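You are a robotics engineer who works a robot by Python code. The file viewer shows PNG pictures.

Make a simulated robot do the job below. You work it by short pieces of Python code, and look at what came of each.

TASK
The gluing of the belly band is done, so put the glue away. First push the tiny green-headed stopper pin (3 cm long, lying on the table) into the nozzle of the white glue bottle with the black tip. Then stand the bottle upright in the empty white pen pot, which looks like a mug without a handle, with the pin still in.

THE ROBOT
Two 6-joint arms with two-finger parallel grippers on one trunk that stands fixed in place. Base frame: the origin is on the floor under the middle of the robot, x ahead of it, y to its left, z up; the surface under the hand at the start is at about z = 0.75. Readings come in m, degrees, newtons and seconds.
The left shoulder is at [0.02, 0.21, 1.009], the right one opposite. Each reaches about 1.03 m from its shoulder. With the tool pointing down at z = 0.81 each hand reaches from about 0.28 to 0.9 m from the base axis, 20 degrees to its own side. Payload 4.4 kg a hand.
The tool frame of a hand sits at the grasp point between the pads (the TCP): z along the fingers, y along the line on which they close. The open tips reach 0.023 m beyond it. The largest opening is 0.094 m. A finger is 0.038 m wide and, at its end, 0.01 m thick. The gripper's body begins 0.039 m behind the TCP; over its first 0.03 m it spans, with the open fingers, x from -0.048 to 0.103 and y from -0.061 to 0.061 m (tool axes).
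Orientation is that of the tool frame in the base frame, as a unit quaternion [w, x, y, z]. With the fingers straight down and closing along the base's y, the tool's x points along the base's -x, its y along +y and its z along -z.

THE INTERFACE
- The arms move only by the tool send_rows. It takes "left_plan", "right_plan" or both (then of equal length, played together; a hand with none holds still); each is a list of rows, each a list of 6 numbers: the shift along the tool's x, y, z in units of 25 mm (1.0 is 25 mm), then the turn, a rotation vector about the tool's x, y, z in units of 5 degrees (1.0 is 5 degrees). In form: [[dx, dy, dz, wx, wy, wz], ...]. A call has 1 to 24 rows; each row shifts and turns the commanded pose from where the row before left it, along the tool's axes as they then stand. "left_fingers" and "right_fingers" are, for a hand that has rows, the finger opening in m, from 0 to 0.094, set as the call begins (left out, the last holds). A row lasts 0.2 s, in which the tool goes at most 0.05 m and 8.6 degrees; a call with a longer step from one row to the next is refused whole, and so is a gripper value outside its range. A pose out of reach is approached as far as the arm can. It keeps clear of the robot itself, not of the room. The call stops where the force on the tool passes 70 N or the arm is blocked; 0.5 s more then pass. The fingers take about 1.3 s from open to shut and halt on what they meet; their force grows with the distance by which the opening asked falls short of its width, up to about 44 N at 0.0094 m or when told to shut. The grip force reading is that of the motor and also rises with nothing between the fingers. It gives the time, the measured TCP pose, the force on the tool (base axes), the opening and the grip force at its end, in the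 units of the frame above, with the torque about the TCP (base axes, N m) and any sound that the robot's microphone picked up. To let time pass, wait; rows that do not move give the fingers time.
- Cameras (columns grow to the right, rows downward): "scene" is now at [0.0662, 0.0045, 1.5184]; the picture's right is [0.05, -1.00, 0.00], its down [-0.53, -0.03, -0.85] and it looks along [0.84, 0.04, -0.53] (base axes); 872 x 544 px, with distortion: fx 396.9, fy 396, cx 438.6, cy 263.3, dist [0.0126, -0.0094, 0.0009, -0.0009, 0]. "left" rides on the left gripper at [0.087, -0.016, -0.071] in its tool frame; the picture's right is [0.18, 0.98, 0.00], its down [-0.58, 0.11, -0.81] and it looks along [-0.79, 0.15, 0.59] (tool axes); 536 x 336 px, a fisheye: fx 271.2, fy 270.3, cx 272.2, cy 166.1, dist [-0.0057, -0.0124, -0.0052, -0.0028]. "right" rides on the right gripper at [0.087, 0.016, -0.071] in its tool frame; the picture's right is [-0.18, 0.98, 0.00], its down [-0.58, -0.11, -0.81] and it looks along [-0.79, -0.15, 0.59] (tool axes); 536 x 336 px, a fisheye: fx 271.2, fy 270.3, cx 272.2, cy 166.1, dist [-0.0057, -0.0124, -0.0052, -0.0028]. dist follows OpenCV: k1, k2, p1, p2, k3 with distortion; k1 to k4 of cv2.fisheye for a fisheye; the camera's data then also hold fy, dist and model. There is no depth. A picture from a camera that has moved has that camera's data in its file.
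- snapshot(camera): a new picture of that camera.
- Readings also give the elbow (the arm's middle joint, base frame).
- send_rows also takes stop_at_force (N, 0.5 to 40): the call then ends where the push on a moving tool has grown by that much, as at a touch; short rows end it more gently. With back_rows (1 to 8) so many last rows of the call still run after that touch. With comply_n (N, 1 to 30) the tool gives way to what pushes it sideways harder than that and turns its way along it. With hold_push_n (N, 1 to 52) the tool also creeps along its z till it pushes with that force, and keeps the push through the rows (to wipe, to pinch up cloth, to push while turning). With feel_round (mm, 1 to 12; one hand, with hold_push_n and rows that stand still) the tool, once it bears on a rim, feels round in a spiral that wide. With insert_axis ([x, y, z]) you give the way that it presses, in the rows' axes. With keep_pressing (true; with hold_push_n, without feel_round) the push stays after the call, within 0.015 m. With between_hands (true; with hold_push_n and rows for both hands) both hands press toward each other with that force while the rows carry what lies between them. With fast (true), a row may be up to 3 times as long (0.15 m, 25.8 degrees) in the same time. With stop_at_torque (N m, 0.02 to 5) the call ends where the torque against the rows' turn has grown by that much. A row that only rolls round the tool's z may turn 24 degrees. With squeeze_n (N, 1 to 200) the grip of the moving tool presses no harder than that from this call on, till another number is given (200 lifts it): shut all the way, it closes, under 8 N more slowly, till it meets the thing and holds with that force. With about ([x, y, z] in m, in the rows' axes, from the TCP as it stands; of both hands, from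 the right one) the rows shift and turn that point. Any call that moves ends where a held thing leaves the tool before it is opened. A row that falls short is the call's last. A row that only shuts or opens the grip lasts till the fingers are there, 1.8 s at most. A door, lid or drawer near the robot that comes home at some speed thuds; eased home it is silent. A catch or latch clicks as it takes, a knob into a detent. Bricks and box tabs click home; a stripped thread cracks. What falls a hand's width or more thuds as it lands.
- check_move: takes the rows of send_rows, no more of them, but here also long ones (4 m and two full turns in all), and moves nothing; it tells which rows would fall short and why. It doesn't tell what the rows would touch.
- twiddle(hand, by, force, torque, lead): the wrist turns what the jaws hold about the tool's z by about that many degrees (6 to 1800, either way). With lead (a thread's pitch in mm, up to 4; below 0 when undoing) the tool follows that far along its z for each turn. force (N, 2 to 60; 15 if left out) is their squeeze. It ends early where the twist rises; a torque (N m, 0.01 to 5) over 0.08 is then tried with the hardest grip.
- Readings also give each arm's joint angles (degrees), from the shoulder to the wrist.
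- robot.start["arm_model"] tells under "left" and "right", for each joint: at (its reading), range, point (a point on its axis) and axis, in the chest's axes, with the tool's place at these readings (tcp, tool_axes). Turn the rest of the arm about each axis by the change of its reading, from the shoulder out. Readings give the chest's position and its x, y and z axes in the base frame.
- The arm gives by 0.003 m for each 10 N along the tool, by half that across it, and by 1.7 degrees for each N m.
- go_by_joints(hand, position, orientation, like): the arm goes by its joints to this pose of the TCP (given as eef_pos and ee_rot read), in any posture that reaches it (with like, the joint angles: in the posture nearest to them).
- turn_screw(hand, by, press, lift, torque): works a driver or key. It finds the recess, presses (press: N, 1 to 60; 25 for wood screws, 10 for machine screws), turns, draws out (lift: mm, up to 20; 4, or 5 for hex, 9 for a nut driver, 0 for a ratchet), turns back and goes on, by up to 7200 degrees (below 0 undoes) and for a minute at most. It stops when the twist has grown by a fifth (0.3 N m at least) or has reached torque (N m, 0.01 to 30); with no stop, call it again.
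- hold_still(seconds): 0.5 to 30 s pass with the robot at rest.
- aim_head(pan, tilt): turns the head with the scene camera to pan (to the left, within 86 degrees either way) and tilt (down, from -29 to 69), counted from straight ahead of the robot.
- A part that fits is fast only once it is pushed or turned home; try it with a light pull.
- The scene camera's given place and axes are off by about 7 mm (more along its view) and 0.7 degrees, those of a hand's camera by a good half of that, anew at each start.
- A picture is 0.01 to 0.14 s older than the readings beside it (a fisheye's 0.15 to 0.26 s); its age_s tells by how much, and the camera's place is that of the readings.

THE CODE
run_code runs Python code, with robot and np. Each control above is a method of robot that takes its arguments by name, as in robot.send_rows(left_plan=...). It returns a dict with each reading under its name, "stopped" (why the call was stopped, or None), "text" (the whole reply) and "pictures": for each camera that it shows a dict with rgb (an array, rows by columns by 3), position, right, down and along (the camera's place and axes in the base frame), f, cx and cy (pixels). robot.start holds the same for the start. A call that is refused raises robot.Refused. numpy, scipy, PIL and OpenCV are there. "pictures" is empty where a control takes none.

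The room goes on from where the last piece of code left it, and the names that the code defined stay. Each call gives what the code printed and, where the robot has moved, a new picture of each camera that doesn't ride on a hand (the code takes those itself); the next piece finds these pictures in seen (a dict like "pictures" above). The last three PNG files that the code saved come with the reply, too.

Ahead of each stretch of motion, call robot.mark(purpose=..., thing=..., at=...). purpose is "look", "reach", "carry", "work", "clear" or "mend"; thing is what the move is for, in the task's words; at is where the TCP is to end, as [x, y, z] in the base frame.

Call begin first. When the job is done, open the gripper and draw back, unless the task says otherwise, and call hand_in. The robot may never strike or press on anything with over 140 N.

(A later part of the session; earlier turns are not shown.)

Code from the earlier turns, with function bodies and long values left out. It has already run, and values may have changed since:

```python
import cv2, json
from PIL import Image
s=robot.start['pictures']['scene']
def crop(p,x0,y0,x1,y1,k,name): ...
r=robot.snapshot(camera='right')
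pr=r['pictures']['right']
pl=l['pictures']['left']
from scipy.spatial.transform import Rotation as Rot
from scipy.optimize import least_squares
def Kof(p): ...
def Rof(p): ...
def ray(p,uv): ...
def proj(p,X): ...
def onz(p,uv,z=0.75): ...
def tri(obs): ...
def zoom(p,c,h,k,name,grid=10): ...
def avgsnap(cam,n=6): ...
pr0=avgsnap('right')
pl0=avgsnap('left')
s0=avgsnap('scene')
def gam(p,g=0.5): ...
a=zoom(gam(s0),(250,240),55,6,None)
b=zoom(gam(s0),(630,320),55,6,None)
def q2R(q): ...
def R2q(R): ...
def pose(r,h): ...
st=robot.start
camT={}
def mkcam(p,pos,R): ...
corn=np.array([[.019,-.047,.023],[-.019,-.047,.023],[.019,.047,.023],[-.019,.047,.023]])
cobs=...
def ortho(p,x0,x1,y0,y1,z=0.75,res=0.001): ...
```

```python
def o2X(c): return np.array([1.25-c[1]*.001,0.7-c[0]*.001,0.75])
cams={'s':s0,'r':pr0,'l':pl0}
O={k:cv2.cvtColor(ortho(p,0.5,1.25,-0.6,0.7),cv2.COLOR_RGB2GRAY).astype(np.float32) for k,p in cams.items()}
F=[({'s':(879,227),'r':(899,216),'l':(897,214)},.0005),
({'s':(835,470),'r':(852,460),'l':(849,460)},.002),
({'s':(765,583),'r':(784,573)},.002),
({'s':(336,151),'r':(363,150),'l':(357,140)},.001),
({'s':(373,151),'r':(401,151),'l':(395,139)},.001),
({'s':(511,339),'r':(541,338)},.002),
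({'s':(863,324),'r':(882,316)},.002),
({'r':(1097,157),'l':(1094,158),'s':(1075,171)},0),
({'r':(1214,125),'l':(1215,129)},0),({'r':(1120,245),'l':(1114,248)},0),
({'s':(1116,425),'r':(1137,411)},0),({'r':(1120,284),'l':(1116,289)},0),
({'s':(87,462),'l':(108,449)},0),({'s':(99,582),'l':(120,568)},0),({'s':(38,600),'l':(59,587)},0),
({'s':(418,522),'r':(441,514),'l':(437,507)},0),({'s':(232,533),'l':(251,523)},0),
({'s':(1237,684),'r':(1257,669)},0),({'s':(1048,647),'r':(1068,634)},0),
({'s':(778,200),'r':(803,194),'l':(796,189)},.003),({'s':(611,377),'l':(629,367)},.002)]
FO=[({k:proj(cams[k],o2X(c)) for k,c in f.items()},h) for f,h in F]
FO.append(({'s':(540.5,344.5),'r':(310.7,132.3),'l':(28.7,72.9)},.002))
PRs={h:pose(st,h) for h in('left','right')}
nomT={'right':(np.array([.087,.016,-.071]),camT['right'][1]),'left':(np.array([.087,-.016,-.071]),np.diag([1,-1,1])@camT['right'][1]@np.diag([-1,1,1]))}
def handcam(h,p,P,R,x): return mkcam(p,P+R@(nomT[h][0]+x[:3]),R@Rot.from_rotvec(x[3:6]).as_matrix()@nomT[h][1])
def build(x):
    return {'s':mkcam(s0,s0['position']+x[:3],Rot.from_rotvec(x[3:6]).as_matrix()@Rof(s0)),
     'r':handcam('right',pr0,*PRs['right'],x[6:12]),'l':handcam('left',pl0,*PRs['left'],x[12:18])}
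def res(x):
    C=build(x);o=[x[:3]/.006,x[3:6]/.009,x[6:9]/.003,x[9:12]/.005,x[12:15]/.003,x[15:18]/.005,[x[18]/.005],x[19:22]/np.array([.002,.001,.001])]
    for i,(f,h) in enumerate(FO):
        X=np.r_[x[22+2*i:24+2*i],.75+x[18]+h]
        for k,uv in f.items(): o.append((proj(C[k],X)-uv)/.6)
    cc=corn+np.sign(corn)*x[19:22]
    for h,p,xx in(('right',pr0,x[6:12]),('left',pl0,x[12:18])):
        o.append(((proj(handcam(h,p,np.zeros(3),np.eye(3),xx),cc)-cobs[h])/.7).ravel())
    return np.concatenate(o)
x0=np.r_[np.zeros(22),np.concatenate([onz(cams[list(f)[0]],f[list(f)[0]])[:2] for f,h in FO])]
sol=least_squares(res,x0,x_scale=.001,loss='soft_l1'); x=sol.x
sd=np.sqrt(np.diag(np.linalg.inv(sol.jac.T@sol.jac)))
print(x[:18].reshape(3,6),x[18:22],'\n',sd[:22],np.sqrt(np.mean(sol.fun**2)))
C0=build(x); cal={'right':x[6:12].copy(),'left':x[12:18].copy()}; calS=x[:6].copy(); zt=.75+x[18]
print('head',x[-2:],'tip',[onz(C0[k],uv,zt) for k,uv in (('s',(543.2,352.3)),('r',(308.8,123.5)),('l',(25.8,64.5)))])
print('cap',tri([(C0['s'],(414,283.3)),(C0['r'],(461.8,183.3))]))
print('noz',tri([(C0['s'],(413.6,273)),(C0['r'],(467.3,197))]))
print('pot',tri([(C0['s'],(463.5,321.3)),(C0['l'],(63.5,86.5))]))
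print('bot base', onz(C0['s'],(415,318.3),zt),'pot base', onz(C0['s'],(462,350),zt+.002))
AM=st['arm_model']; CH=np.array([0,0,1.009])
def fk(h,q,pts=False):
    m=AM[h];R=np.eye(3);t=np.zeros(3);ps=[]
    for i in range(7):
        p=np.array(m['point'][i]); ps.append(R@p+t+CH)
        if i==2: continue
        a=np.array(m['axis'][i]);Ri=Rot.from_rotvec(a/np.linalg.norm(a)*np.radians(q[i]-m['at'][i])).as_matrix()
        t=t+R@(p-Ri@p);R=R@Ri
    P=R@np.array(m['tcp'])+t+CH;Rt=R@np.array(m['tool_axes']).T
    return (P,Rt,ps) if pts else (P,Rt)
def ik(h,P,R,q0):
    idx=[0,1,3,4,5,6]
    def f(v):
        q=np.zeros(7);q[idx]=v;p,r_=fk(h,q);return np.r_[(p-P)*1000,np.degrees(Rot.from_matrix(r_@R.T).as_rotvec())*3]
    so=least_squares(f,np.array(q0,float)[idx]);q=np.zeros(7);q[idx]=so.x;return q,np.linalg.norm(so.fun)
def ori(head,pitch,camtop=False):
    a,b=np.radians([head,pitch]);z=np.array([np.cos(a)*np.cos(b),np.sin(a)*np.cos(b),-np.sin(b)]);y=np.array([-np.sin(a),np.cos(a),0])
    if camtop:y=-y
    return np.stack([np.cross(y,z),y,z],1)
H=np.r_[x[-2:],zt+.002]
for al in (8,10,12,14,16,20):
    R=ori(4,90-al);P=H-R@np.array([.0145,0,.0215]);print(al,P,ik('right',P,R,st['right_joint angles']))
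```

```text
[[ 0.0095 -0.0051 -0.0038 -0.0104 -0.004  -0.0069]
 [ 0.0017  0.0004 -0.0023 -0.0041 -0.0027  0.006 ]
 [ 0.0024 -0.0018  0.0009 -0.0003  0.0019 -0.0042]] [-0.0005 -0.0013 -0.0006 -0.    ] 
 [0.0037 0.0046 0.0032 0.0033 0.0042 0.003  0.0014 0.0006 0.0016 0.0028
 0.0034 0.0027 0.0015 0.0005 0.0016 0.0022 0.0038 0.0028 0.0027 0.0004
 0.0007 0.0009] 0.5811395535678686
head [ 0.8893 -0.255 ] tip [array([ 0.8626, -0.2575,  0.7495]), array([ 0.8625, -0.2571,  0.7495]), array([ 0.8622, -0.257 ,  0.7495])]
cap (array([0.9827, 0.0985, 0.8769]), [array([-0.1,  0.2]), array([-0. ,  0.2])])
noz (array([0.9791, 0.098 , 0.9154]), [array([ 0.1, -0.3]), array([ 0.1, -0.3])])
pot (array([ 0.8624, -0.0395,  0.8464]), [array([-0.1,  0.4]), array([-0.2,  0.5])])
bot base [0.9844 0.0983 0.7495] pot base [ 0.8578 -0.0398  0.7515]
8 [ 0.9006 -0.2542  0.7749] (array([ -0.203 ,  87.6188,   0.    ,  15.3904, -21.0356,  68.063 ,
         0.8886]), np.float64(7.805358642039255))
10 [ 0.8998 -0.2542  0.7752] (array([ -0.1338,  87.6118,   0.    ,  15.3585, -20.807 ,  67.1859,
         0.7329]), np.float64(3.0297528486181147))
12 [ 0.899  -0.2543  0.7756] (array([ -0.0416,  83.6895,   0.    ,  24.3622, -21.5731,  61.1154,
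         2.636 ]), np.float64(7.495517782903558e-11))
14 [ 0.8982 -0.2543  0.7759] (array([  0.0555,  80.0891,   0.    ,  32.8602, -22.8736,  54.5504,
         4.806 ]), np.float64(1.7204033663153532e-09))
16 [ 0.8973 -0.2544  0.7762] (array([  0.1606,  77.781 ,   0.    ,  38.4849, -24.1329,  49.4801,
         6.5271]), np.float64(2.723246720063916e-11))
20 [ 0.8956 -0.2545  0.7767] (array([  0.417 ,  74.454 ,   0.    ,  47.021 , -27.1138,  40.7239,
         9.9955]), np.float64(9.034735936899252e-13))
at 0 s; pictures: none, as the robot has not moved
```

```python
from scipy.spatial.transform import Slerp, RotationSpline
from scipy.interpolate import CubicSpline, PchipInterpolator
def path(way,n=None,v=0.035,w=7.0,ease=True):
    Ps=np.array([a for a,b in way]);Rs=Rot.from_matrix([b for a,b in way])
    seg=np.array([max(np.linalg.norm(Ps[i+1]-Ps[i])/v,np.degrees((Rs[i].inv()*Rs[i+1]).magnitude())/w,1e-3) for i in range(len(way)-1)])
    T=np.r_[0,np.cumsum(seg)]
    if n is None: n=max(1,int(np.ceil(T[-1]*(1.18 if ease else 1))))
    if ease and n>=3:
        u=(np.arange(n)+.5)/n; sp=np.minimum(1,np.minimum(u,1-u)/.15+.05)
    else: sp=np.ones(n)
    t=np.r_[0,np.cumsum(sp)]/sp.sum()*T[-1]; t=np.clip(t,0,T[-1])
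    if len(way)==2: pp=Ps[0]+np.outer(t/T[-1],Ps[1]-Ps[0])
    else: pp=PchipInterpolator(T,Ps)(t)
    return list(zip(pp,Slerp(T,Rs)(t).as_matrix()))
def rows(pt):
    return [list(map(float,np.r_[Ra.T@(Pb-Pa)/.025,np.degrees(Rot.from_matrix(Ra.T@Rb).as_rotvec())/5])) for (Pa,Ra),(Pb,Rb) in zip(pt[:-1],pt[1:])]
def sim(h,pt,q,every=4):
    for i,(P,R) in enumerate(pt):
        q,e=ik(h,P,R,q)
        if i%every==0 or i==len(pt)-1 or e>.1:
            ps=fk(h,q,True)[2];print(i,np.round(q[[0,1,3,4,5,6]]),round(e,1),'tcp',P.round(3),'elb',ps[3].round(2),'wr',ps[5].round(2))
    return q
Rg=ori(4.7,77);Pg=H-Rg@np.array([.0145,0,.0215])
pt=path([PRs['right'],(Pg+[-.005,0,.05],Rg),(Pg,Rg)])
print(robot.check_move(right_plan=rows(pt))['text']); q=sim('right',pt,st['right_joint angles'])
N=np.array([.76,.06,.95])
Ri=ori(50,-13);Pi=N+[0,0,.035]-Ri@np.array([.0145,0,.0215])
pt=path([(Pg,Rg),(Pg+[-.03,0,.08],Rg),(np.array([.76,-.15,.96]),ori(35,30)),(Pi,Ri)]);q=sim('right',pt,q,2)
print('left')
B=np.array([.983,.098,.876]);Rb=ori(-40,15,True)
print(np.degrees(Rot.from_matrix(PRs['left'][1].T@Rb).as_rotvec()))
pt=path([PRs['left'],(B-Rb[:,2]*.08,Rb),(B-Rb[:,2]*.008,Rb)]);q=sim('left',pt,st['left_joint angles'],3)
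Rm=ori(-60,15,True);pt=path([(B-Rb[:,2]*.008,Rb),(N-[0,0,.037]-Rm[:,2]*.008,Rm)]);q=sim('left',pt,q,3)
pt=path([pt[-1],(np.array([.86,-.04,1.0])-Rm[:,2]*.008,Rm),(np.array([.86,-.04,.883])-Rm[:,2]*.008,Rm)]);q=sim('left',pt,q,3)
```

```text
every row is in reach
0 [-10.  18. 110. -24.  57.  23.] 0.0 tcp [ 0.543 -0.275  1.08 ] elb [ 0.2  -0.33  1.42] wr [ 0.54 -0.28  1.26]
4 [ -8.  33.  91. -24.  58.  19.] 0.0 tcp [ 0.667 -0.267  1.049] elb [ 0.31 -0.3   1.37] wr [ 0.66 -0.27  1.23]
8 [ -5.  51.  66. -23.  60.  13.] 0.0 tcp [ 0.796 -0.259  0.978] elb [ 0.41 -0.27  1.27] wr [ 0.77 -0.26  1.15]
12 [ -3.  68.  44. -23.  60.   7.] 0.0 tcp [ 0.873 -0.255  0.886] elb [ 0.47 -0.24  1.15] wr [ 0.84 -0.26  1.06]
16 [ -0.  81.  30. -22.  58.   3.] 0.0 tcp [ 0.898 -0.254  0.784] elb [ 0.49 -0.22  1.04] wr [ 0.86 -0.26  0.96]
17 [  0.  82.  29. -22.  58.   3.] 0.0 tcp [ 0.899 -0.254  0.776] elb [ 0.49 -0.22  1.03] wr [ 0.86 -0.26  0.95]
0 [  0.  82.  29. -22.  58.   3.] 0.0 tcp [ 0.899 -0.254  0.776] elb [ 0.49 -0.22  1.03] wr [ 0.86 -0.26  0.95]
2 [ -1.  76.  38. -23.  55.   5.] 0.0 tcp [ 0.89  -0.254  0.804] elb [ 0.48 -0.23  1.08] wr [ 0.85 -0.26  0.98]
4 [ -2.  66.  52. -24.  50.   8.] 0.0 tcp [ 0.867 -0.254  0.859] elb [ 0.46 -0.25  1.16] wr [ 0.82 -0.26  1.03]
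6 [ -2.  55.  73. -24.  30.   4.] 0.0 tcp [ 0.837 -0.244  0.894] elb [ 0.43 -0.28  1.23] wr [ 0.76 -0.27  1.05]
8 [ -3.  48.  86. -17.  13.  -6.] 0.0 tcp [ 0.804 -0.219  0.922] elb [ 0.39 -0.29  1.28] wr [ 0.71 -0.26  1.06]
10 [ -3.  45.  86.  33.   9. -62.] 0.0 tcp [ 0.776 -0.186  0.943] elb [ 0.38 -0.29  1.3 ] wr [ 0.66 -0.25  1.06]
12 [   1.   44.   87.   85.   18. -122.] 0.0 tcp [ 0.76 -0.15  0.96] elb [ 0.37 -0.32  1.3 ] wr [ 0.63 -0.24  1.05]
14 [   2.   45.   90.  109.   32. -147.] 0.0 tcp [ 0.753 -0.106  0.974] elb [ 0.38 -0.32  1.29] wr [ 0.62 -0.21  1.03]
16 [   0.   49.   91.  119.   46. -158.] 0.0 tcp [ 0.747 -0.048  0.985] elb [ 0.4  -0.31  1.27] wr [ 0.62 -0.17  1.  ]
18 [  -3.   55.   89.  125.   59. -163.] 0.0 tcp [0.745 0.014 0.993] elb [ 0.42 -0.27  1.24] wr [ 0.63 -0.12  0.97]
20 [  -5.   57.   87.  126.   64. -165.] 0.0 tcp [0.744 0.041 0.994] elb [ 0.43 -0.25  1.23] wr [ 0.63 -0.09  0.95]
left
[  88.1617   32.172  -115.1328]
0 [ -4.  28.  82. -21.  73.  11.] 0.0 tcp [0.648 0.341 1.14 ] elb [0.27 0.33 1.39] wr [0.65 0.34 1.32]
3 [ -3.  29.  80. -16.  74.  14.] 0.0 tcp [0.651 0.34  1.124] elb [0.28 0.33 1.38] wr [0.66 0.36 1.3 ]
6 [ 1. 33. 76. -3. 74. 22.] 0.0 tcp [0.665 0.332 1.088] elb [0.31 0.34 1.36] wr [0.67 0.38 1.26]
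9 [ 4. 38. 71. 10. 72. 31.] 0.0 tcp [0.691 0.316 1.052] elb [0.34 0.35 1.33] wr [0.69 0.4  1.21]
12 [ 6. 43. 67. 23. 69. 40.] 0.0 tcp [0.726 0.292 1.018] elb [0.37 0.35 1.29] wr [0.71 0.41 1.15]
15 [ 7. 48. 63. 36. 63. 49.] 0.0 tcp [0.769 0.262 0.986] elb [0.39 0.35 1.26] wr [0.73 0.4  1.09]
18 [ 7. 54. 59. 50. 54. 56.] 0.0 tcp [0.818 0.227 0.955] elb [0.42 0.34 1.22] wr [0.75 0.37 1.04]
21 [ 6. 61. 54. 64. 45. 63.] 0.0 tcp [0.87  0.188 0.925] elb [0.45 0.32 1.17] wr [0.77 0.32 0.99]
24 [ 4. 69. 46. 77. 34. 69.] 0.0 tcp [0.924 0.147 0.896] elb [0.47 0.28 1.12] wr [0.79 0.26 0.94]
27 [ 0. 81. 24. 62. 34. 88.] 0.0 tcp [0.973 0.107 0.88 ] elb [0.49 0.22 1.04] wr [0.84 0.22 0.93]
28 [-0. 82. 20. 60. 35. 91.] 0.0 tcp [0.977 0.103 0.878] elb [0.49 0.22 1.03] wr [0.85 0.21 0.92]
0 [-0. 82. 20. 60. 35. 91.] 0.0 tcp [0.977 0.103 0.878] elb [0.49 0.22 1.03] wr [0.85 0.21 0.92]
3 [ 1. 68. 50. 78. 37. 65.] 0.0 tcp [0.898 0.09  0.891] elb [0.47 0.26 1.13] wr [0.78 0.22 0.94]
6 [ 2. 59. 71. 85. 43. 51.] 0.0 tcp [0.803 0.074 0.907] elb [0.44 0.29 1.2 ] wr [0.71 0.22 0.95]
8 [ 1. 55. 79. 86. 45. 46.] 0.0 tcp [0.756 0.067 0.915] elb [0.43 0.3  1.23] wr [0.67 0.21 0.96]
0 [ 1. 55. 79. 86. 45. 46.] 0.0 tcp [0.756 0.067 0.915] elb [0.43 0.3  1.23] wr [0.67 0.21 0.96]
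3 [-7. 58. 64. 76. 41. 66.] 0.0 tcp [0.822 0.001 0.985] elb [0.43 0.24 1.23] wr [0.74 0.15 1.03]
6 [-10.  62.  53.  69.  40.  76.] 0.0 tcp [ 0.856 -0.033  1.001] elb [0.45 0.2  1.21] wr [0.77 0.11 1.05]
9 [-7. 69. 52. 76. 41. 66.] 0.0 tcp [ 0.856 -0.033  0.905] elb [0.47 0.21 1.15] wr [0.77 0.11 0.95]
10 [-6. 71. 52. 77. 41. 64.] 0.0 tcp [ 0.856 -0.033  0.885] elb [0.47 0.2  1.13] wr [0.77 0.11 0.93]
at 0 s; pictures: scene
```

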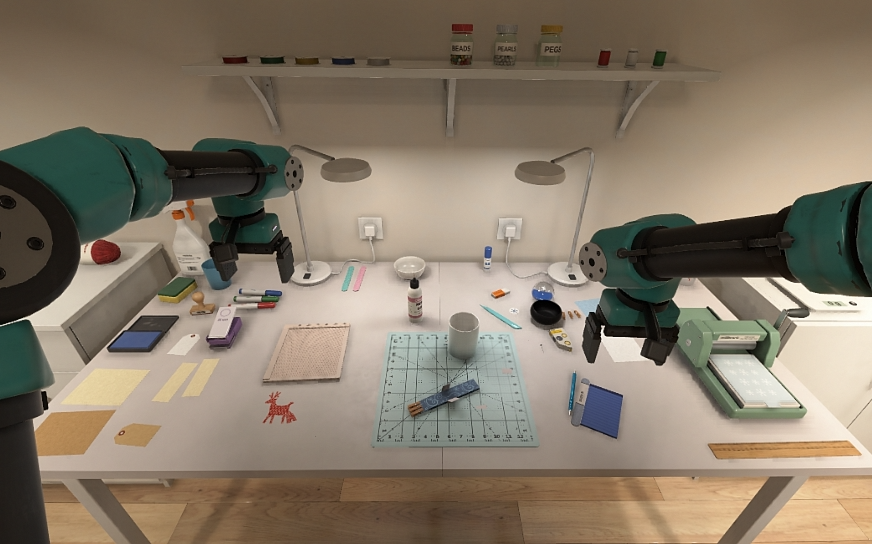

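```python
last=st
cmd={h:pose(st,h) for h in('left','right')}
def rep(r,hs=('left','right')):
    print('t',r['time_s'],'stopped',r['stopped'])
    for h in hs: print(h,r[h+'_eef_pos'],r[h+'_ee_rot'],'F',r[h+'_force'],'M',r[h+'_moment'],'open',r[h+'_opening'],'grip',r[h+'_grasp_force'],'q',r[h+'_joint angles'],'| meas-cmd mm',((np.array(r[h+'_eef_pos'])-cmd[h][0])*1000).round(1),np.degrees(Rot.from_matrix(q2R(r[h+'_ee_rot'])@cmd[h][1].T).as_rotvec()).round(2))
    ex=[l for l in r['text'].split('\n') if not l.startswith(('left_','right_','chest','head pan','time_s'))]; print(ex)
def go(h,way,fingers=None,n=None,v=.035,w=7.,ease=True,**kw):
    global last
    pt=path([cmd[h]]+list(way),n,v,w,ease);a={h+'_plan':rows(pt)}
    if fingers is not None:a[h+'_fingers']=fingers
    r=robot.send_rows(**a,**kw);last=r
    cmd[h]=pose(r,h) if r['stopped'] else pt[-1]
    rep(r,(h,));return r
P1=Pg+[-.004,0,.04]
robot.mark(purpose='reach',thing='green-headed stopper pin',at=list(map(float,Pg)))
r=go('right',[(np.array([.83,-.257,.90]),ori(4,79)),(P1,Rg)],fingers=.022)
pr1=avgsnap('right');st1=r
print(pr1['position'],pr1['sd'])
crop(pr1,0,0,536,336,2,'r.png')
c=handcam('right',pr1,*pose(r,'right'),cal['right']);u=proj(c,H);print(u)
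zoom(pr1,(265,75),70,7,'a.png')
```

```text
t 3.6 stopped None
right [0.8938, -0.2566, 0.8153] [0.111, -0.042, 0.993, 0.007] F [-0.3, 0.4, -1.0] M [0.0, 0.02, 0.01] open 0.0216 grip 0.1 q [-0.7, 76.5, 0.0, 34.8, -21.9, 57.4, 3.7] | meas-cmd mm [-0.8 -2.4 -0.5] [0.24 0.25 0.17]
["right joints allow a turn about the tool's z of: [160.0, -170.0]"]
[ 0.7923 -0.2501  0.8644] 4.864299297332764
[268.8683  45.0712]
at 4 s; pictures: scene, r.png, a.png
```

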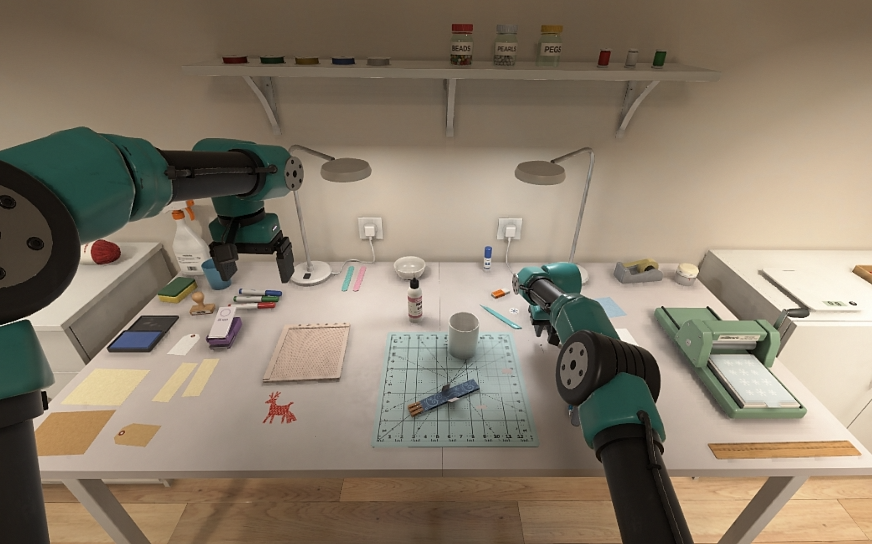

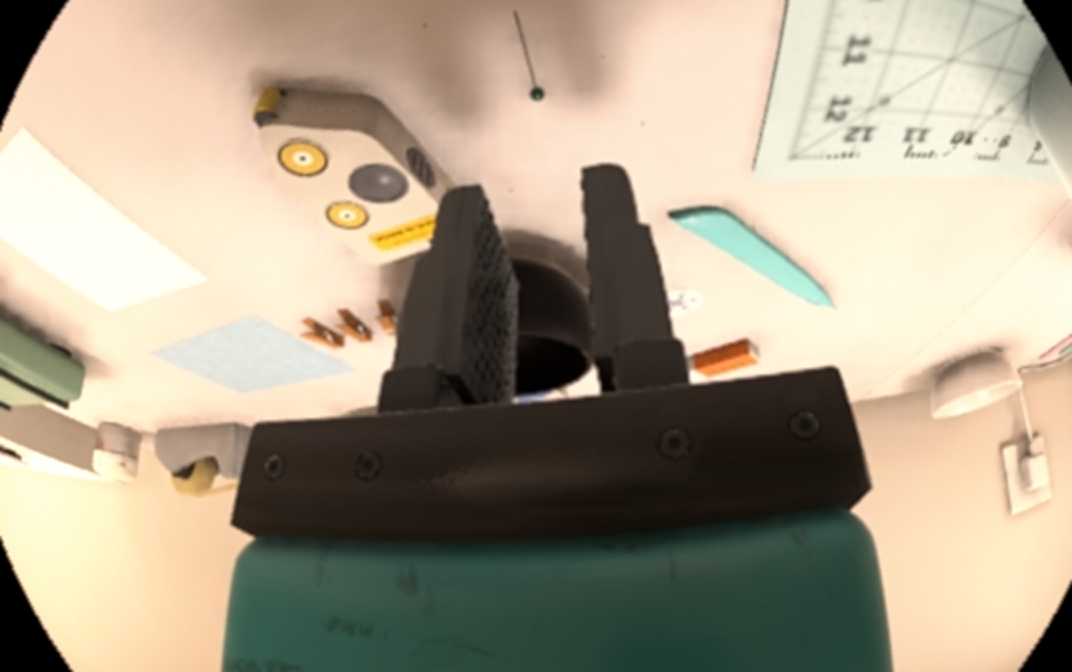

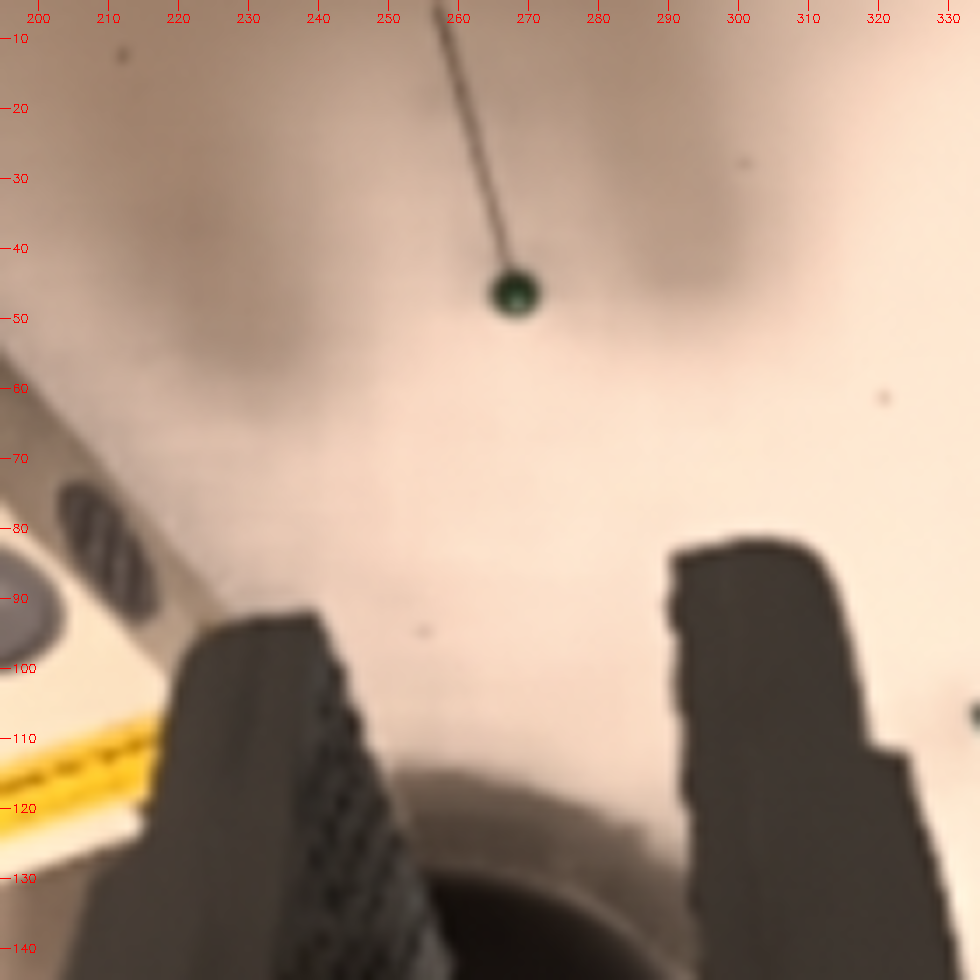

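```python
def campose(h,p):
    R=Rof(p)@nomT[h][1].T;return p['position']-R@nomT[h][0],R
print(campose('right',pr1)[0],pose(st1,'right')[0],fk('right',st1['right_joint angles'])[0],cmd['right'][0])
print(np.degrees(Rot.from_matrix(campose('right',pr1)[1]@Rg.T).as_rotvec()),np.degrees(Rot.from_matrix(fk('right',st1['right_joint angles'])[1]@Rg.T).as_rotvec()))
ct=handcam('right',pr1,np.zeros(3),np.eye(3),cal['right'])
ob=[((239.8,91.8),-.0108),((290.3,83.8),.0108),((171.5,105.7),-.047),((369,74.8),.047)]
f=lambda v:np.concatenate([proj(ct,[v[0],y+np.sign(y)*v[2]+v[3],v[1]])-uv for uv,y in ob])
so=least_squares(f,[.018,.023,0,0],x_scale=.001);print('corner',so.x,so.fun)
for P,R in (pose(st1,'right'),campose('right',pr1),cmd['right']):
    c=handcam('right',pr1,P,R,cal['right']);h_=onz(c,(268.2,46.5),zt+.002);t_=onz(c,(257,5.3),zt+.0003);d=h_-t_
    print(h_,t_,np.linalg.norm(d),np.degrees(np.arctan2(d[1],d[0])),'tool',R.T@(h_-P))
```

```text
[ 0.8939 -0.2573  0.8146] [ 0.8938 -0.2566  0.8153] [ 0.8939 -0.2564  0.8152] [ 0.8946 -0.2542  0.8158]
[0.1915 0.1028 0.1559] [0.3075 0.1219 0.133 ]
corner [ 0.0152  0.0263  0.001  -0.0006] [ 0.1373 -0.0967  0.1271 -0.1348 -0.1778  0.0501 -0.1391  0.191 ]
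[ 0.8903 -0.2554  0.7515] [ 0.863  -0.2578  0.7498] 0.027454986539146492 4.950405475975989 tool [0.0174 0.0012 0.0614]
[ 0.89   -0.2562  0.7515] [ 0.8628 -0.2585  0.7498] 0.027314372222640736 4.920542561365238 tool [0.0178 0.0013 0.0606]
[ 0.8918 -0.2533  0.7515] [ 0.8643 -0.2556  0.7498] 0.027625312113922558 4.761208128544079 tool [0.0171 0.0011 0.062 ]
at 4 s; pictures: none, as the robot has not moved
```

```python
def rel(h,d,**kw): return go(h,[(cmd[h][0]+np.array(d),cmd[h][1])],**kw)
r=rel('right',[.0036,.002,-.031],fingers=.014,n=4)
pr2=avgsnap('right');st2=r
print(campose('right',pr2)[0])
c=handcam('right',pr2,*pose(r,'right'),cal['right']);print(proj(c,[.8902,-.2558,.7515]))
zoom(pr2,(265,70),55,9,'a.png')
```

```text
t 4.8 stopped None
right [0.899, -0.2543, 0.7842] [0.111, -0.041, 0.993, 0.005] F [0.3, -0.1, 0.2] M [-0.01, -0.01, 0.03] open 0.0135 grip 0.0 q [-0.2, 80.8, 0.0, 29.6, -22.0, 58.2, 2.9] | meas-cmd mm [ 0.8 -2.1 -0.6] [0.03 0.24 0.03]
["right joints allow a turn about the tool's z of: [170.0, -170.0]"]
[ 0.8983 -0.2547  0.7857]
[264.269   81.7188]
at 5 s; pictures: scene, a.png
```

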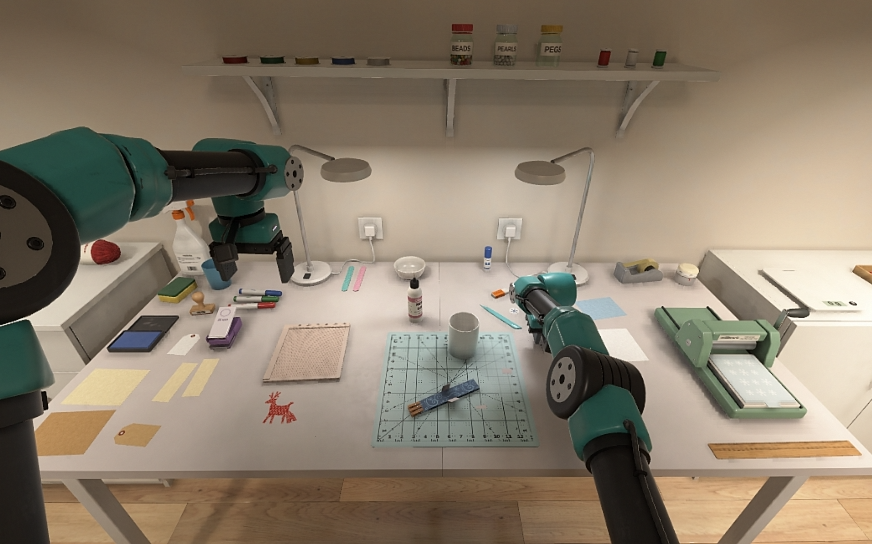

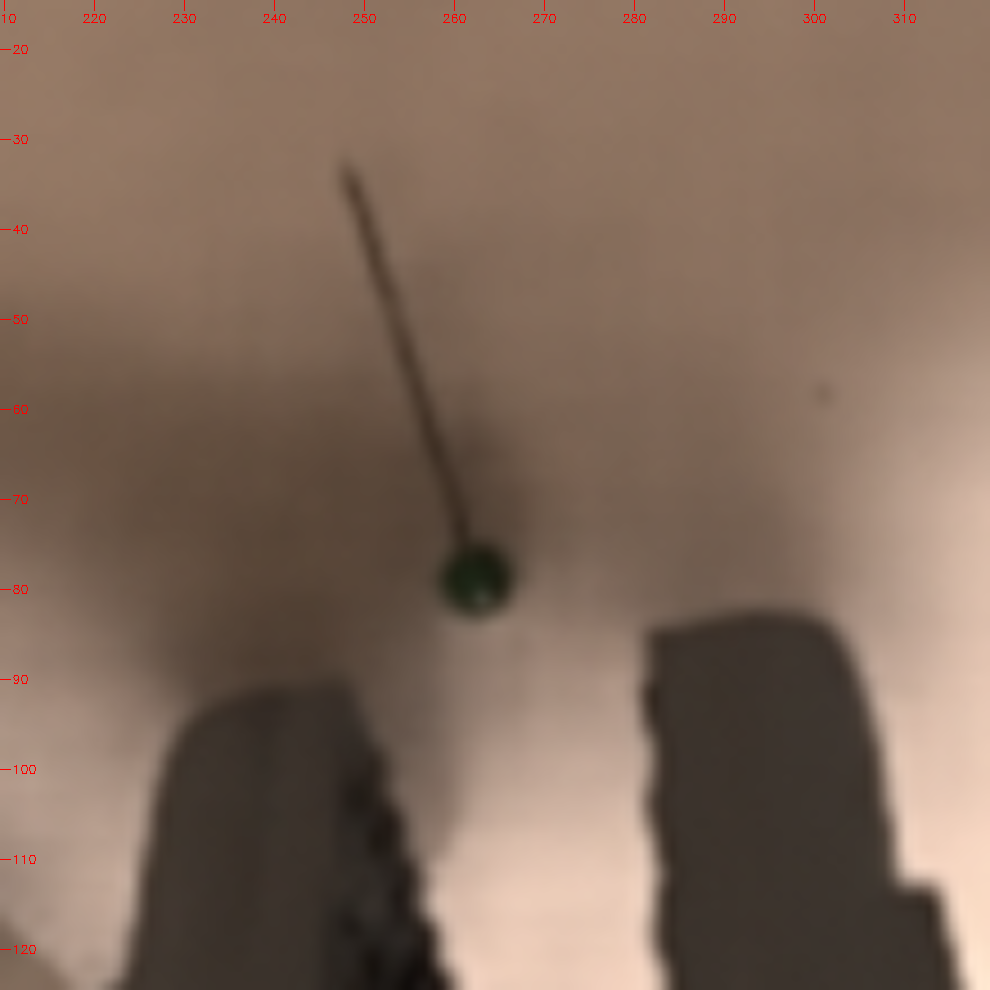

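```python
def mpose(h,r,p):
    a=pose(r,h);b=campose(h,p);return (a[0]+b[0])/2,Rot.from_matrix([a[1],b[1]]).mean().as_matrix()
P,R=mpose('right',st2,pr2);c2=handcam('right',pr2,P,R,cal['right']);c1=handcam('right',pr1,*mpose('right',st1,pr1),cal['right'])
h_=onz(c2,(262.4,79.1),zt+.002);t_=onz(c2,(247.8,32),zt+.0003);print(h_,t_,np.linalg.norm(h_-t_))
print('A',P+R@[.0177,-.0002,.023],'B',P+R@[.0152,-.0006,.0263])
print(tri([(c1,(268.2,46.5)),(c2,(262.4,79.1))]),tri([(c1,(301,27.8)),(c2,(301,58.3))]))
print(tri([(c1,(268.2,46.5)),(c2,(262.4,79.1)),(C0['l'],(28.7,72.9))]))
```

```text
[ 0.8886 -0.2567  0.7515] [ 0.8612 -0.2589  0.7498] 0.027556088881888232
A [ 0.8865 -0.2557  0.7586] B [ 0.8897 -0.2558  0.7559]
(array([ 0.8935, -0.2566,  0.7474]), [array([-1.1, -0.2]), array([1.3, 0.3])]) (array([ 0.8838, -0.2375,  0.7451]), [array([-1.1, -0.1]), array([1.3, 0.1])])
(array([ 0.8911, -0.2564,  0.7497]), [array([-1.1, -0.8]), array([1.2, 0.5]), array([-0. ,  0.1])])
at 5 s; pictures: none, as the robot has not moved
```

```python
r=rel('right',[-.001,-.0005,-.013],n=13,ease=False,stop_at_force=2.0)
pr3=avgsnap('right');st3=r
print(campose('right',pr3)[0])
zoom(gam(pr3,.7),(265,80),45,11,'a.png')
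```

```text
t 7.4 stopped stopped in row 11 (right hand): the force on the tool changed by as much as was asked; the commanded pose now lies on the row's line, as far along as the tool got
right [0.896, -0.255, 0.7758] [0.111, -0.041, 0.993, 0.005] F [-1.6, -0.6, 0.6] M [-0.01, 0.02, -0.01] open 0.0135 grip 0.1 q [0.0, 80.9, 0.0, 30.7, -22.2, 57.0, 3.3] | meas-cmd mm [0. 0. 0.] [0. 0. 0.]
["right joints allow a turn about the tool's z of: [160.0, -170.0]", "stopped in row 11 (right hand): the force on the tool changed by as much as was asked; the commanded pose now lies on the row's line, as far along as the tool got"]
[ 0.8969 -0.2539  0.7783]
at 7 s; pictures: scene, a.png
```

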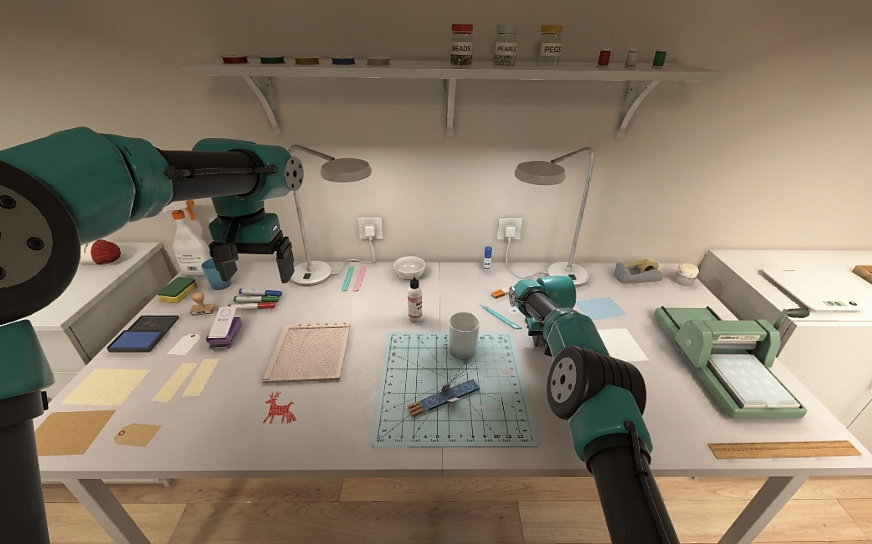

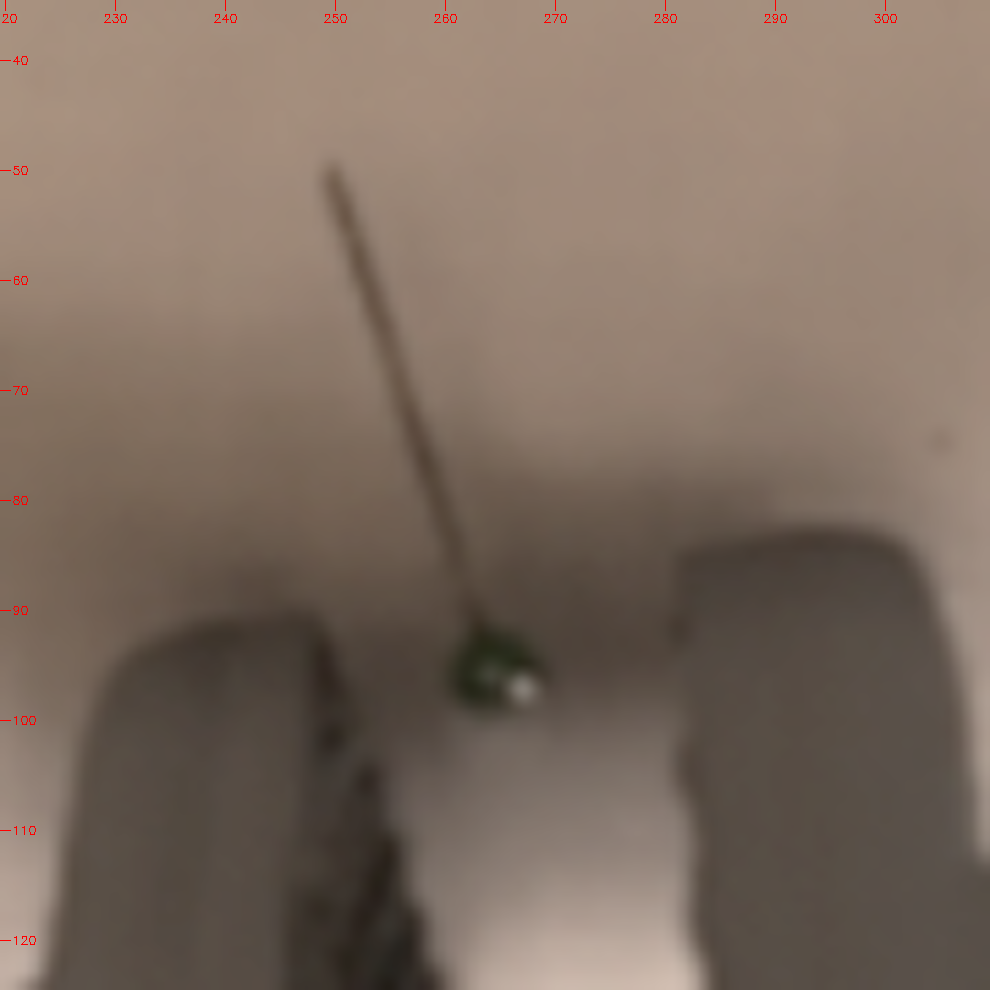

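```python
r=rel('right',[0,0,-.0003],n=4,ease=False,fingers=0.0,squeeze_n=25)
pr4=avgsnap('right');st4=r
zoom(gam(pr4,.7),(265,80),45,11,'a.png')
```

```text
t 9.2 stopped None
right [0.8962, -0.2523, 0.7774] [0.111, -0.041, 0.993, 0.005] F [0.4, -0.1, 0.0] M [0.02, -0.02, -0.01] open 0.0027 grip 27.2 q [-0.1, 80.8, 0.0, 30.8, -22.2, 56.9, 3.4] | meas-cmd mm [0.2 2.7 1.9] [ 0.  0. -0.]
["right joints allow a turn about the tool's z of: [160.0, -170.0]"]
at 9 s; pictures: scene, a.png
```

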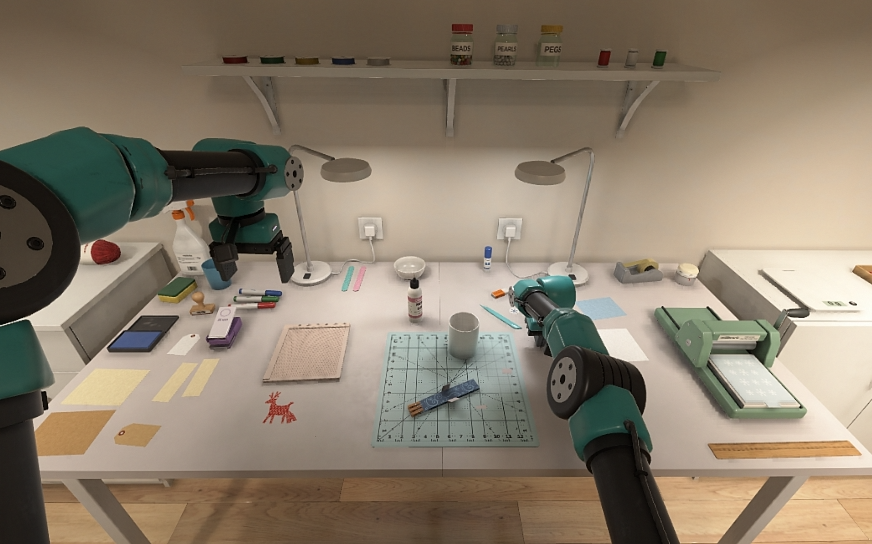

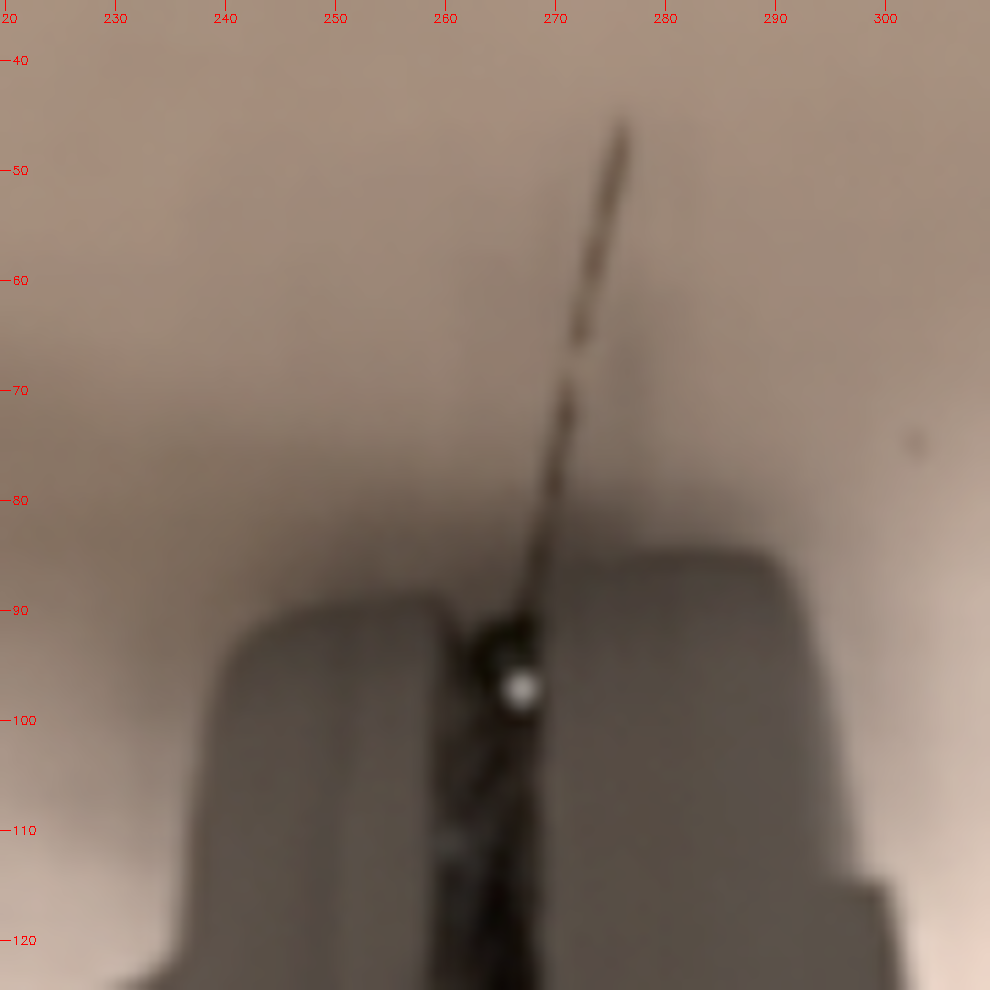

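```python
cmd['right']=(np.array([.8964,-.2537,.7771]),cmd['right'][1])
robot.mark(purpose='carry',thing='green-headed stopper pin',at=[.82,-.24,.93])
r=go('right',[(cmd['right'][0]+[-.004,0,.03],cmd['right'][1]),(np.array([.82,-.24,.93]),ori(8,65))],v=.03)
pr5=avgsnap('right');st5=r
zoom(gam(pr5,.7),(265,70),45,11,'a.png')
```

```text
t 11.1 stopped None
right [0.8192, -0.2392, 0.9278] [0.217, -0.069, 0.974, 0.016] F [0.2, -0.2, 0.0] M [-0.04, 0.01, 0.03] open 0.0028 grip 26.7 q [-3.8, 50.5, 0.0, 79.7, -34.6, 29.6, 18.6] | meas-cmd mm [-0.8  0.8 -2.2] [ 0.09 -0.11  0.12]
["right joints allow a turn about the tool's z of: [150.0, -190.0]"]
at 11 s; pictures: scene, a.png
```

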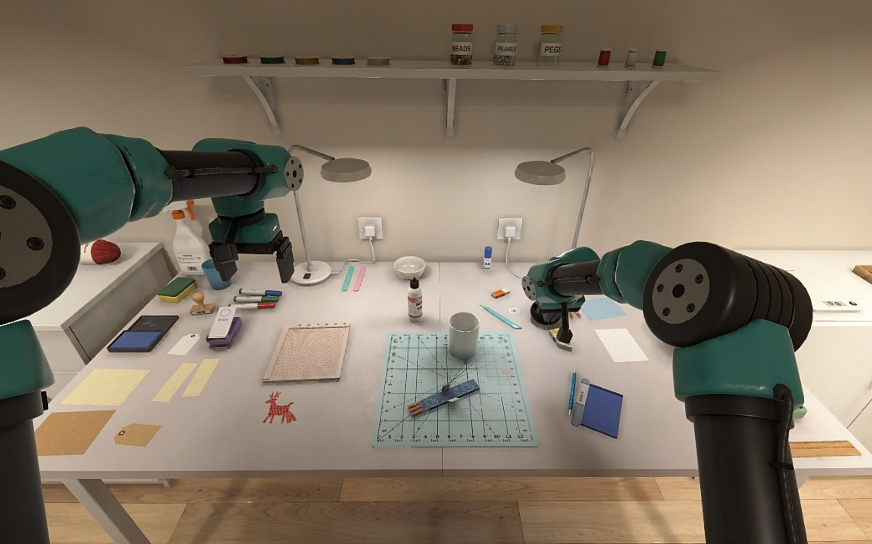

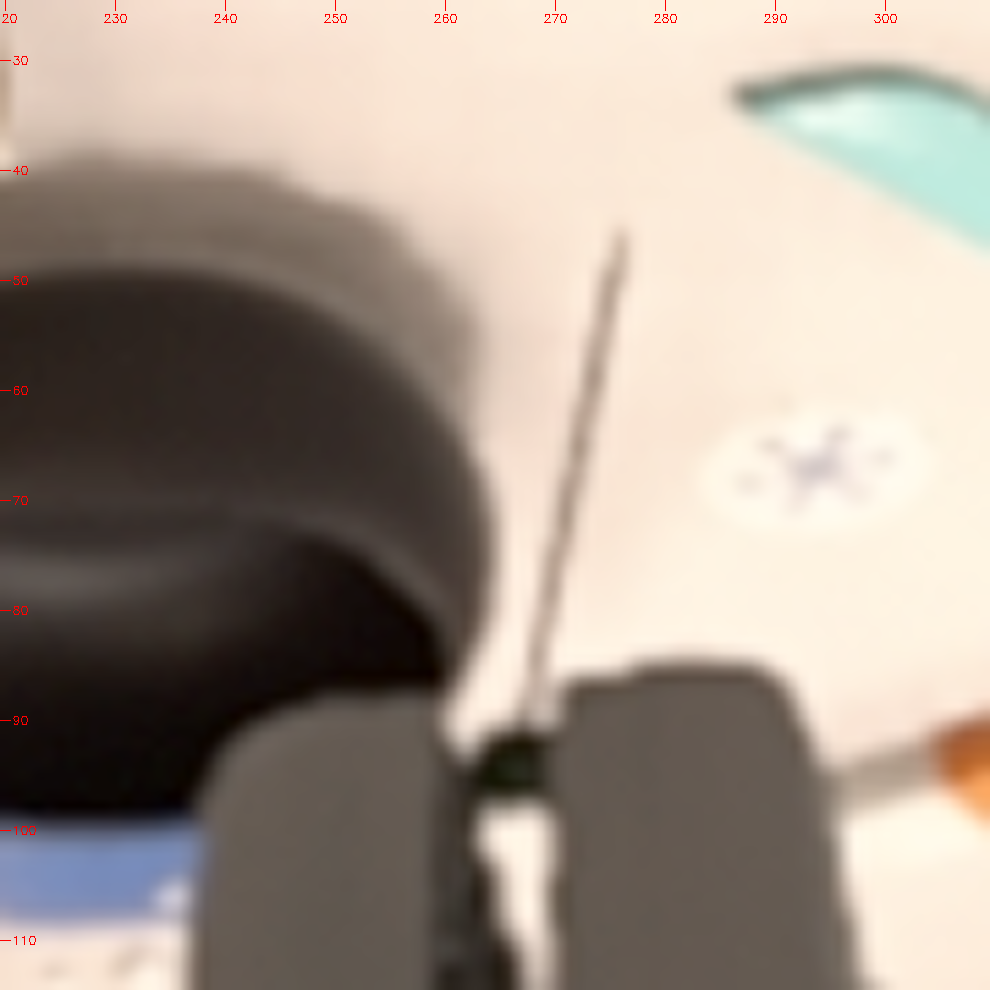

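```python
ct=handcam('right',pr5,np.zeros(3),np.eye(3),cal['right'])
dh=ray(ct,(266.5,94.3));dt=ray(ct,(276.2,45.2))
cb=np.array([.0152,-.0006,.0263]);Dc=np.linalg.norm(cb-ct['position'])
hT=ct['position']+dh*(Dc+.0005);print(Dc,hT)
for L in (.027,.0275,.028):
    o=ct['position']-hT;b=o@dt;sq=np.sqrt(b*b-o@o+L*L);tT=ct['position']+dt*(-b-sq);d=(tT-hT)/L;print(L,tT,d,np.degrees(np.arcsin(d)))
c5=handcam('right',pr5,*mpose('right',st5,pr5),cal['right'])
print(proj(c5,[B,[.98,.098,.914],[.86,-.04,.848]]))
crop(pr5,0,0,536,336,2,'r.png');zoom(pr5,proj(c5,B),45,10,'a.png')
```

```text
0.12491082874046476 [ 0.0123 -0.0004  0.0247]
0.027 [0.0376 0.0087 0.0231] [ 0.9394  0.3376 -0.0597] [69.948  19.7329 -3.4223]
0.0275 [0.0381 0.0087 0.0223] [ 0.9384  0.3339 -0.089 ] [69.7825 19.5076 -5.1052]
0.028 [0.0385 0.0088 0.0215] [ 0.9367  0.3303 -0.1159] [69.5118 19.2843 -6.6575]
[[503.6881 128.1113]
 [510.7683 152.8995]
 [488.3894  60.6167]]
at 11 s; pictures: r.png, a.png
```

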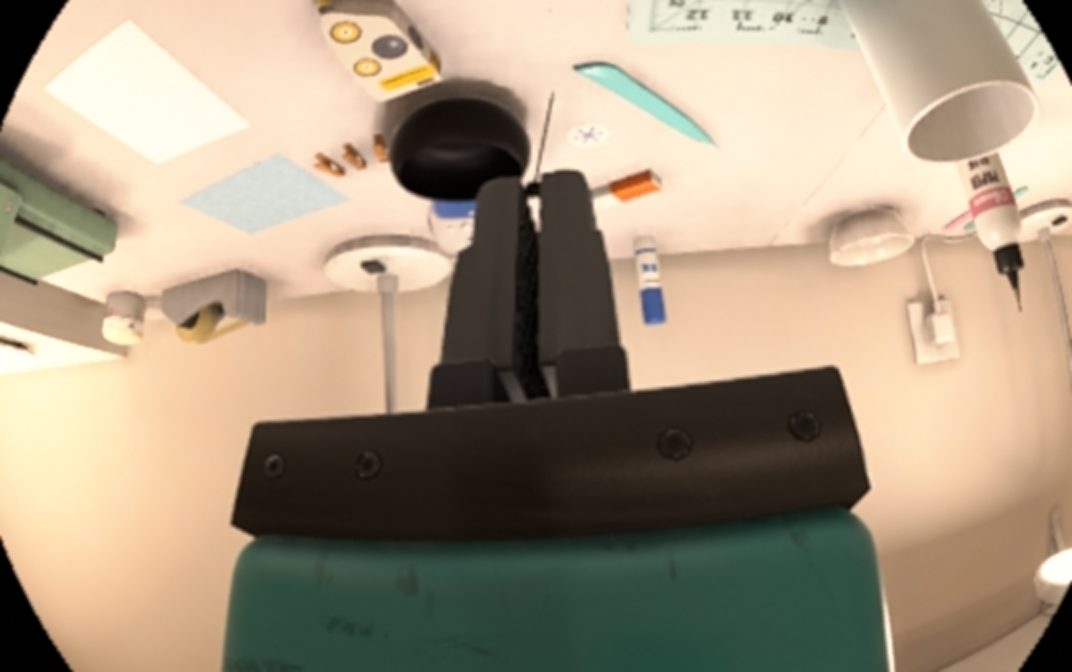

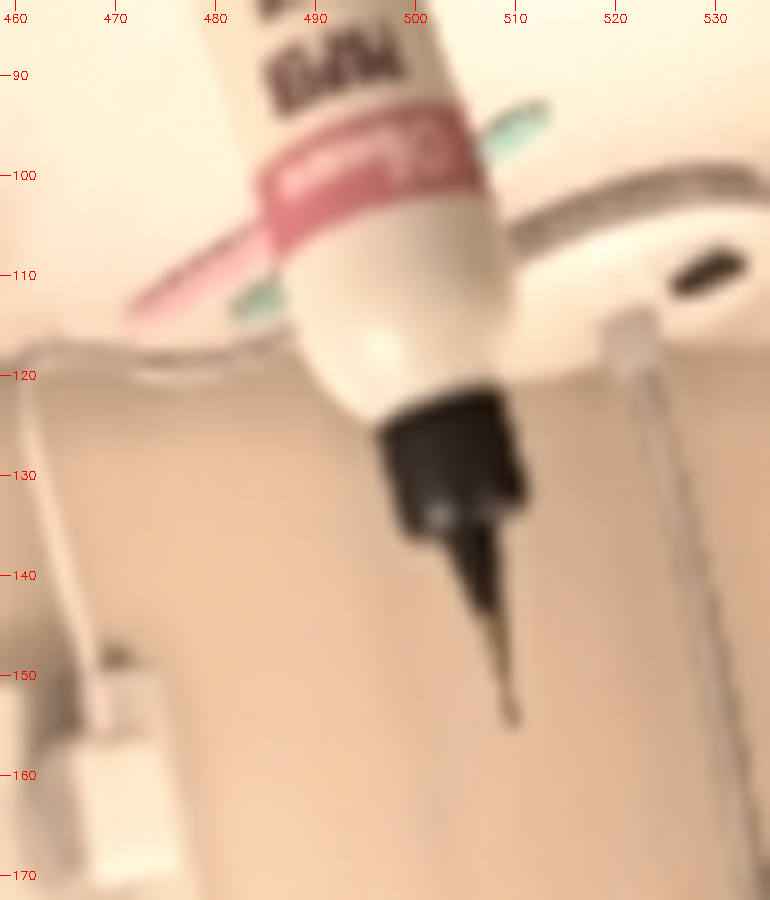

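```python
Bc,e=tri([(C0['s'],(414,283.3)),(C0['r'],(461.8,183.3)),(c5,(503.7,128.8))]);print(Bc,e)
def onaxis(c,uv,xy):
    d=ray(c,uv);t=(np.array(xy)-c['position'][:2])@d[:2]/(d[:2]@d[:2]);return c['position']+t*d
for n,uv in dict(capbot=(502.2,123.3),captop=(505.2,134.7),cone=(507.4,144),tip=(509.8,155.4),capL=(497.5,131),capR=(510,127),bodyL=(485,104),bodyR=(506.3,97.5)).items(): print(n,onaxis(c5,uv,Bc[:2]))
print('pot',tri([(C0['s'],(463.5,321.3)),(C0['l'],(63.5,86.5)),(c5,(485.5,60))]))
Rb=ori(-35,12,True);Pb=Bc-Rb@np.array([-.0105,0,.010]);print(Pb)
way=[(Pb-Rb[:,2]*.12+[0,0,.035],Rb@Rot.from_rotvec([0,0,np.radians(15)]).as_matrix()),(Pb-Rb[:,2]*.05,Rb)]
pt=path([cmd['left']]+way,w=7.6);print(len(pt),np.abs(np.array(rows(pt))).max(0),np.linalg.norm(np.array(rows(pt))[:,3:],axis=1).max()*5)
q=sim('left',pt+[(Pb,Rb)],last['left_joint angles'],3)
```

```text
[0.9834 0.0986 0.8767] [array([-0.1,  0.1]), array([-0.1,  0.3]), array([ 0.1, -0.2])]
capbot [0.9837 0.0983 0.8684]
captop [0.9836 0.0984 0.8859]
cone [0.9836 0.0984 0.8999]
tip [0.9836 0.0984 0.9169]
capL [0.9923 0.0908 0.8774]
capR [0.9745 0.1055 0.8771]
bodyL [0.9984 0.0851 0.8324]
bodyR [0.9674 0.1105 0.8333]
pot (array([ 0.8632, -0.0399,  0.8457]), [array([0.1, 0.5]), array([-0.1,  0.6]), array([0.2, 0.1])])
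[0.9772 0.1029 0.889 ]
26 [0.4855 0.3118 1.145  0.9681 0.1714 1.1871] 7.385474292161915
0 [ -4.  28.  82. -21.  73.  11.] 0.0 tcp [0.648 0.341 1.14 ] elb [0.27 0.33 1.39] wr [0.65 0.34 1.32]
3 [ -3.  29.  78. -14.  75.  15.] 0.0 tcp [0.654 0.337 1.137] elb [0.28 0.33 1.38] wr [0.66 0.36 1.31]
6 [-0. 32. 72.  1. 75. 24.] 0.0 tcp [0.673 0.321 1.123] elb [0.3  0.34 1.36] wr [0.67 0.38 1.29]
9 [ 3. 35. 69. 16. 70. 33.] 0.0 tcp [0.703 0.299 1.1  ] elb [0.32 0.35 1.34] wr [0.68 0.4  1.24]
12 [ 5. 39. 69. 31. 62. 41.] 0.0 tcp [0.741 0.271 1.068] elb [0.35 0.35 1.32] wr [0.69 0.4  1.19]
15 [ 6. 44. 68. 48. 51. 45.] 0.0 tcp [0.785 0.239 1.031] elb [0.37 0.35 1.29] wr [0.71 0.37 1.12]
18 [ 6. 50. 66. 69. 40. 43.] 0.0 tcp [0.833 0.205 0.99 ] elb [0.4  0.34 1.25] wr [0.72 0.33 1.05]
21 [ 6. 59. 62. 95. 32. 37.] 0.0 tcp [0.884 0.168 0.947] elb [0.44 0.32 1.19] wr [0.74 0.27 0.98]
24 [ 3. 69. 47. 88. 30. 59.] 0.0 tcp [0.933 0.134 0.903] elb [0.47 0.28 1.12] wr [0.79 0.23 0.94]
26 [-0. 79. 27. 72. 29. 80.] 0.0 tcp [0.977 0.103 0.889] elb [0.49 0.23 1.05] wr [0.84 0.2  0.93]
at 11 s; pictures: none, as the robot has not moved
```

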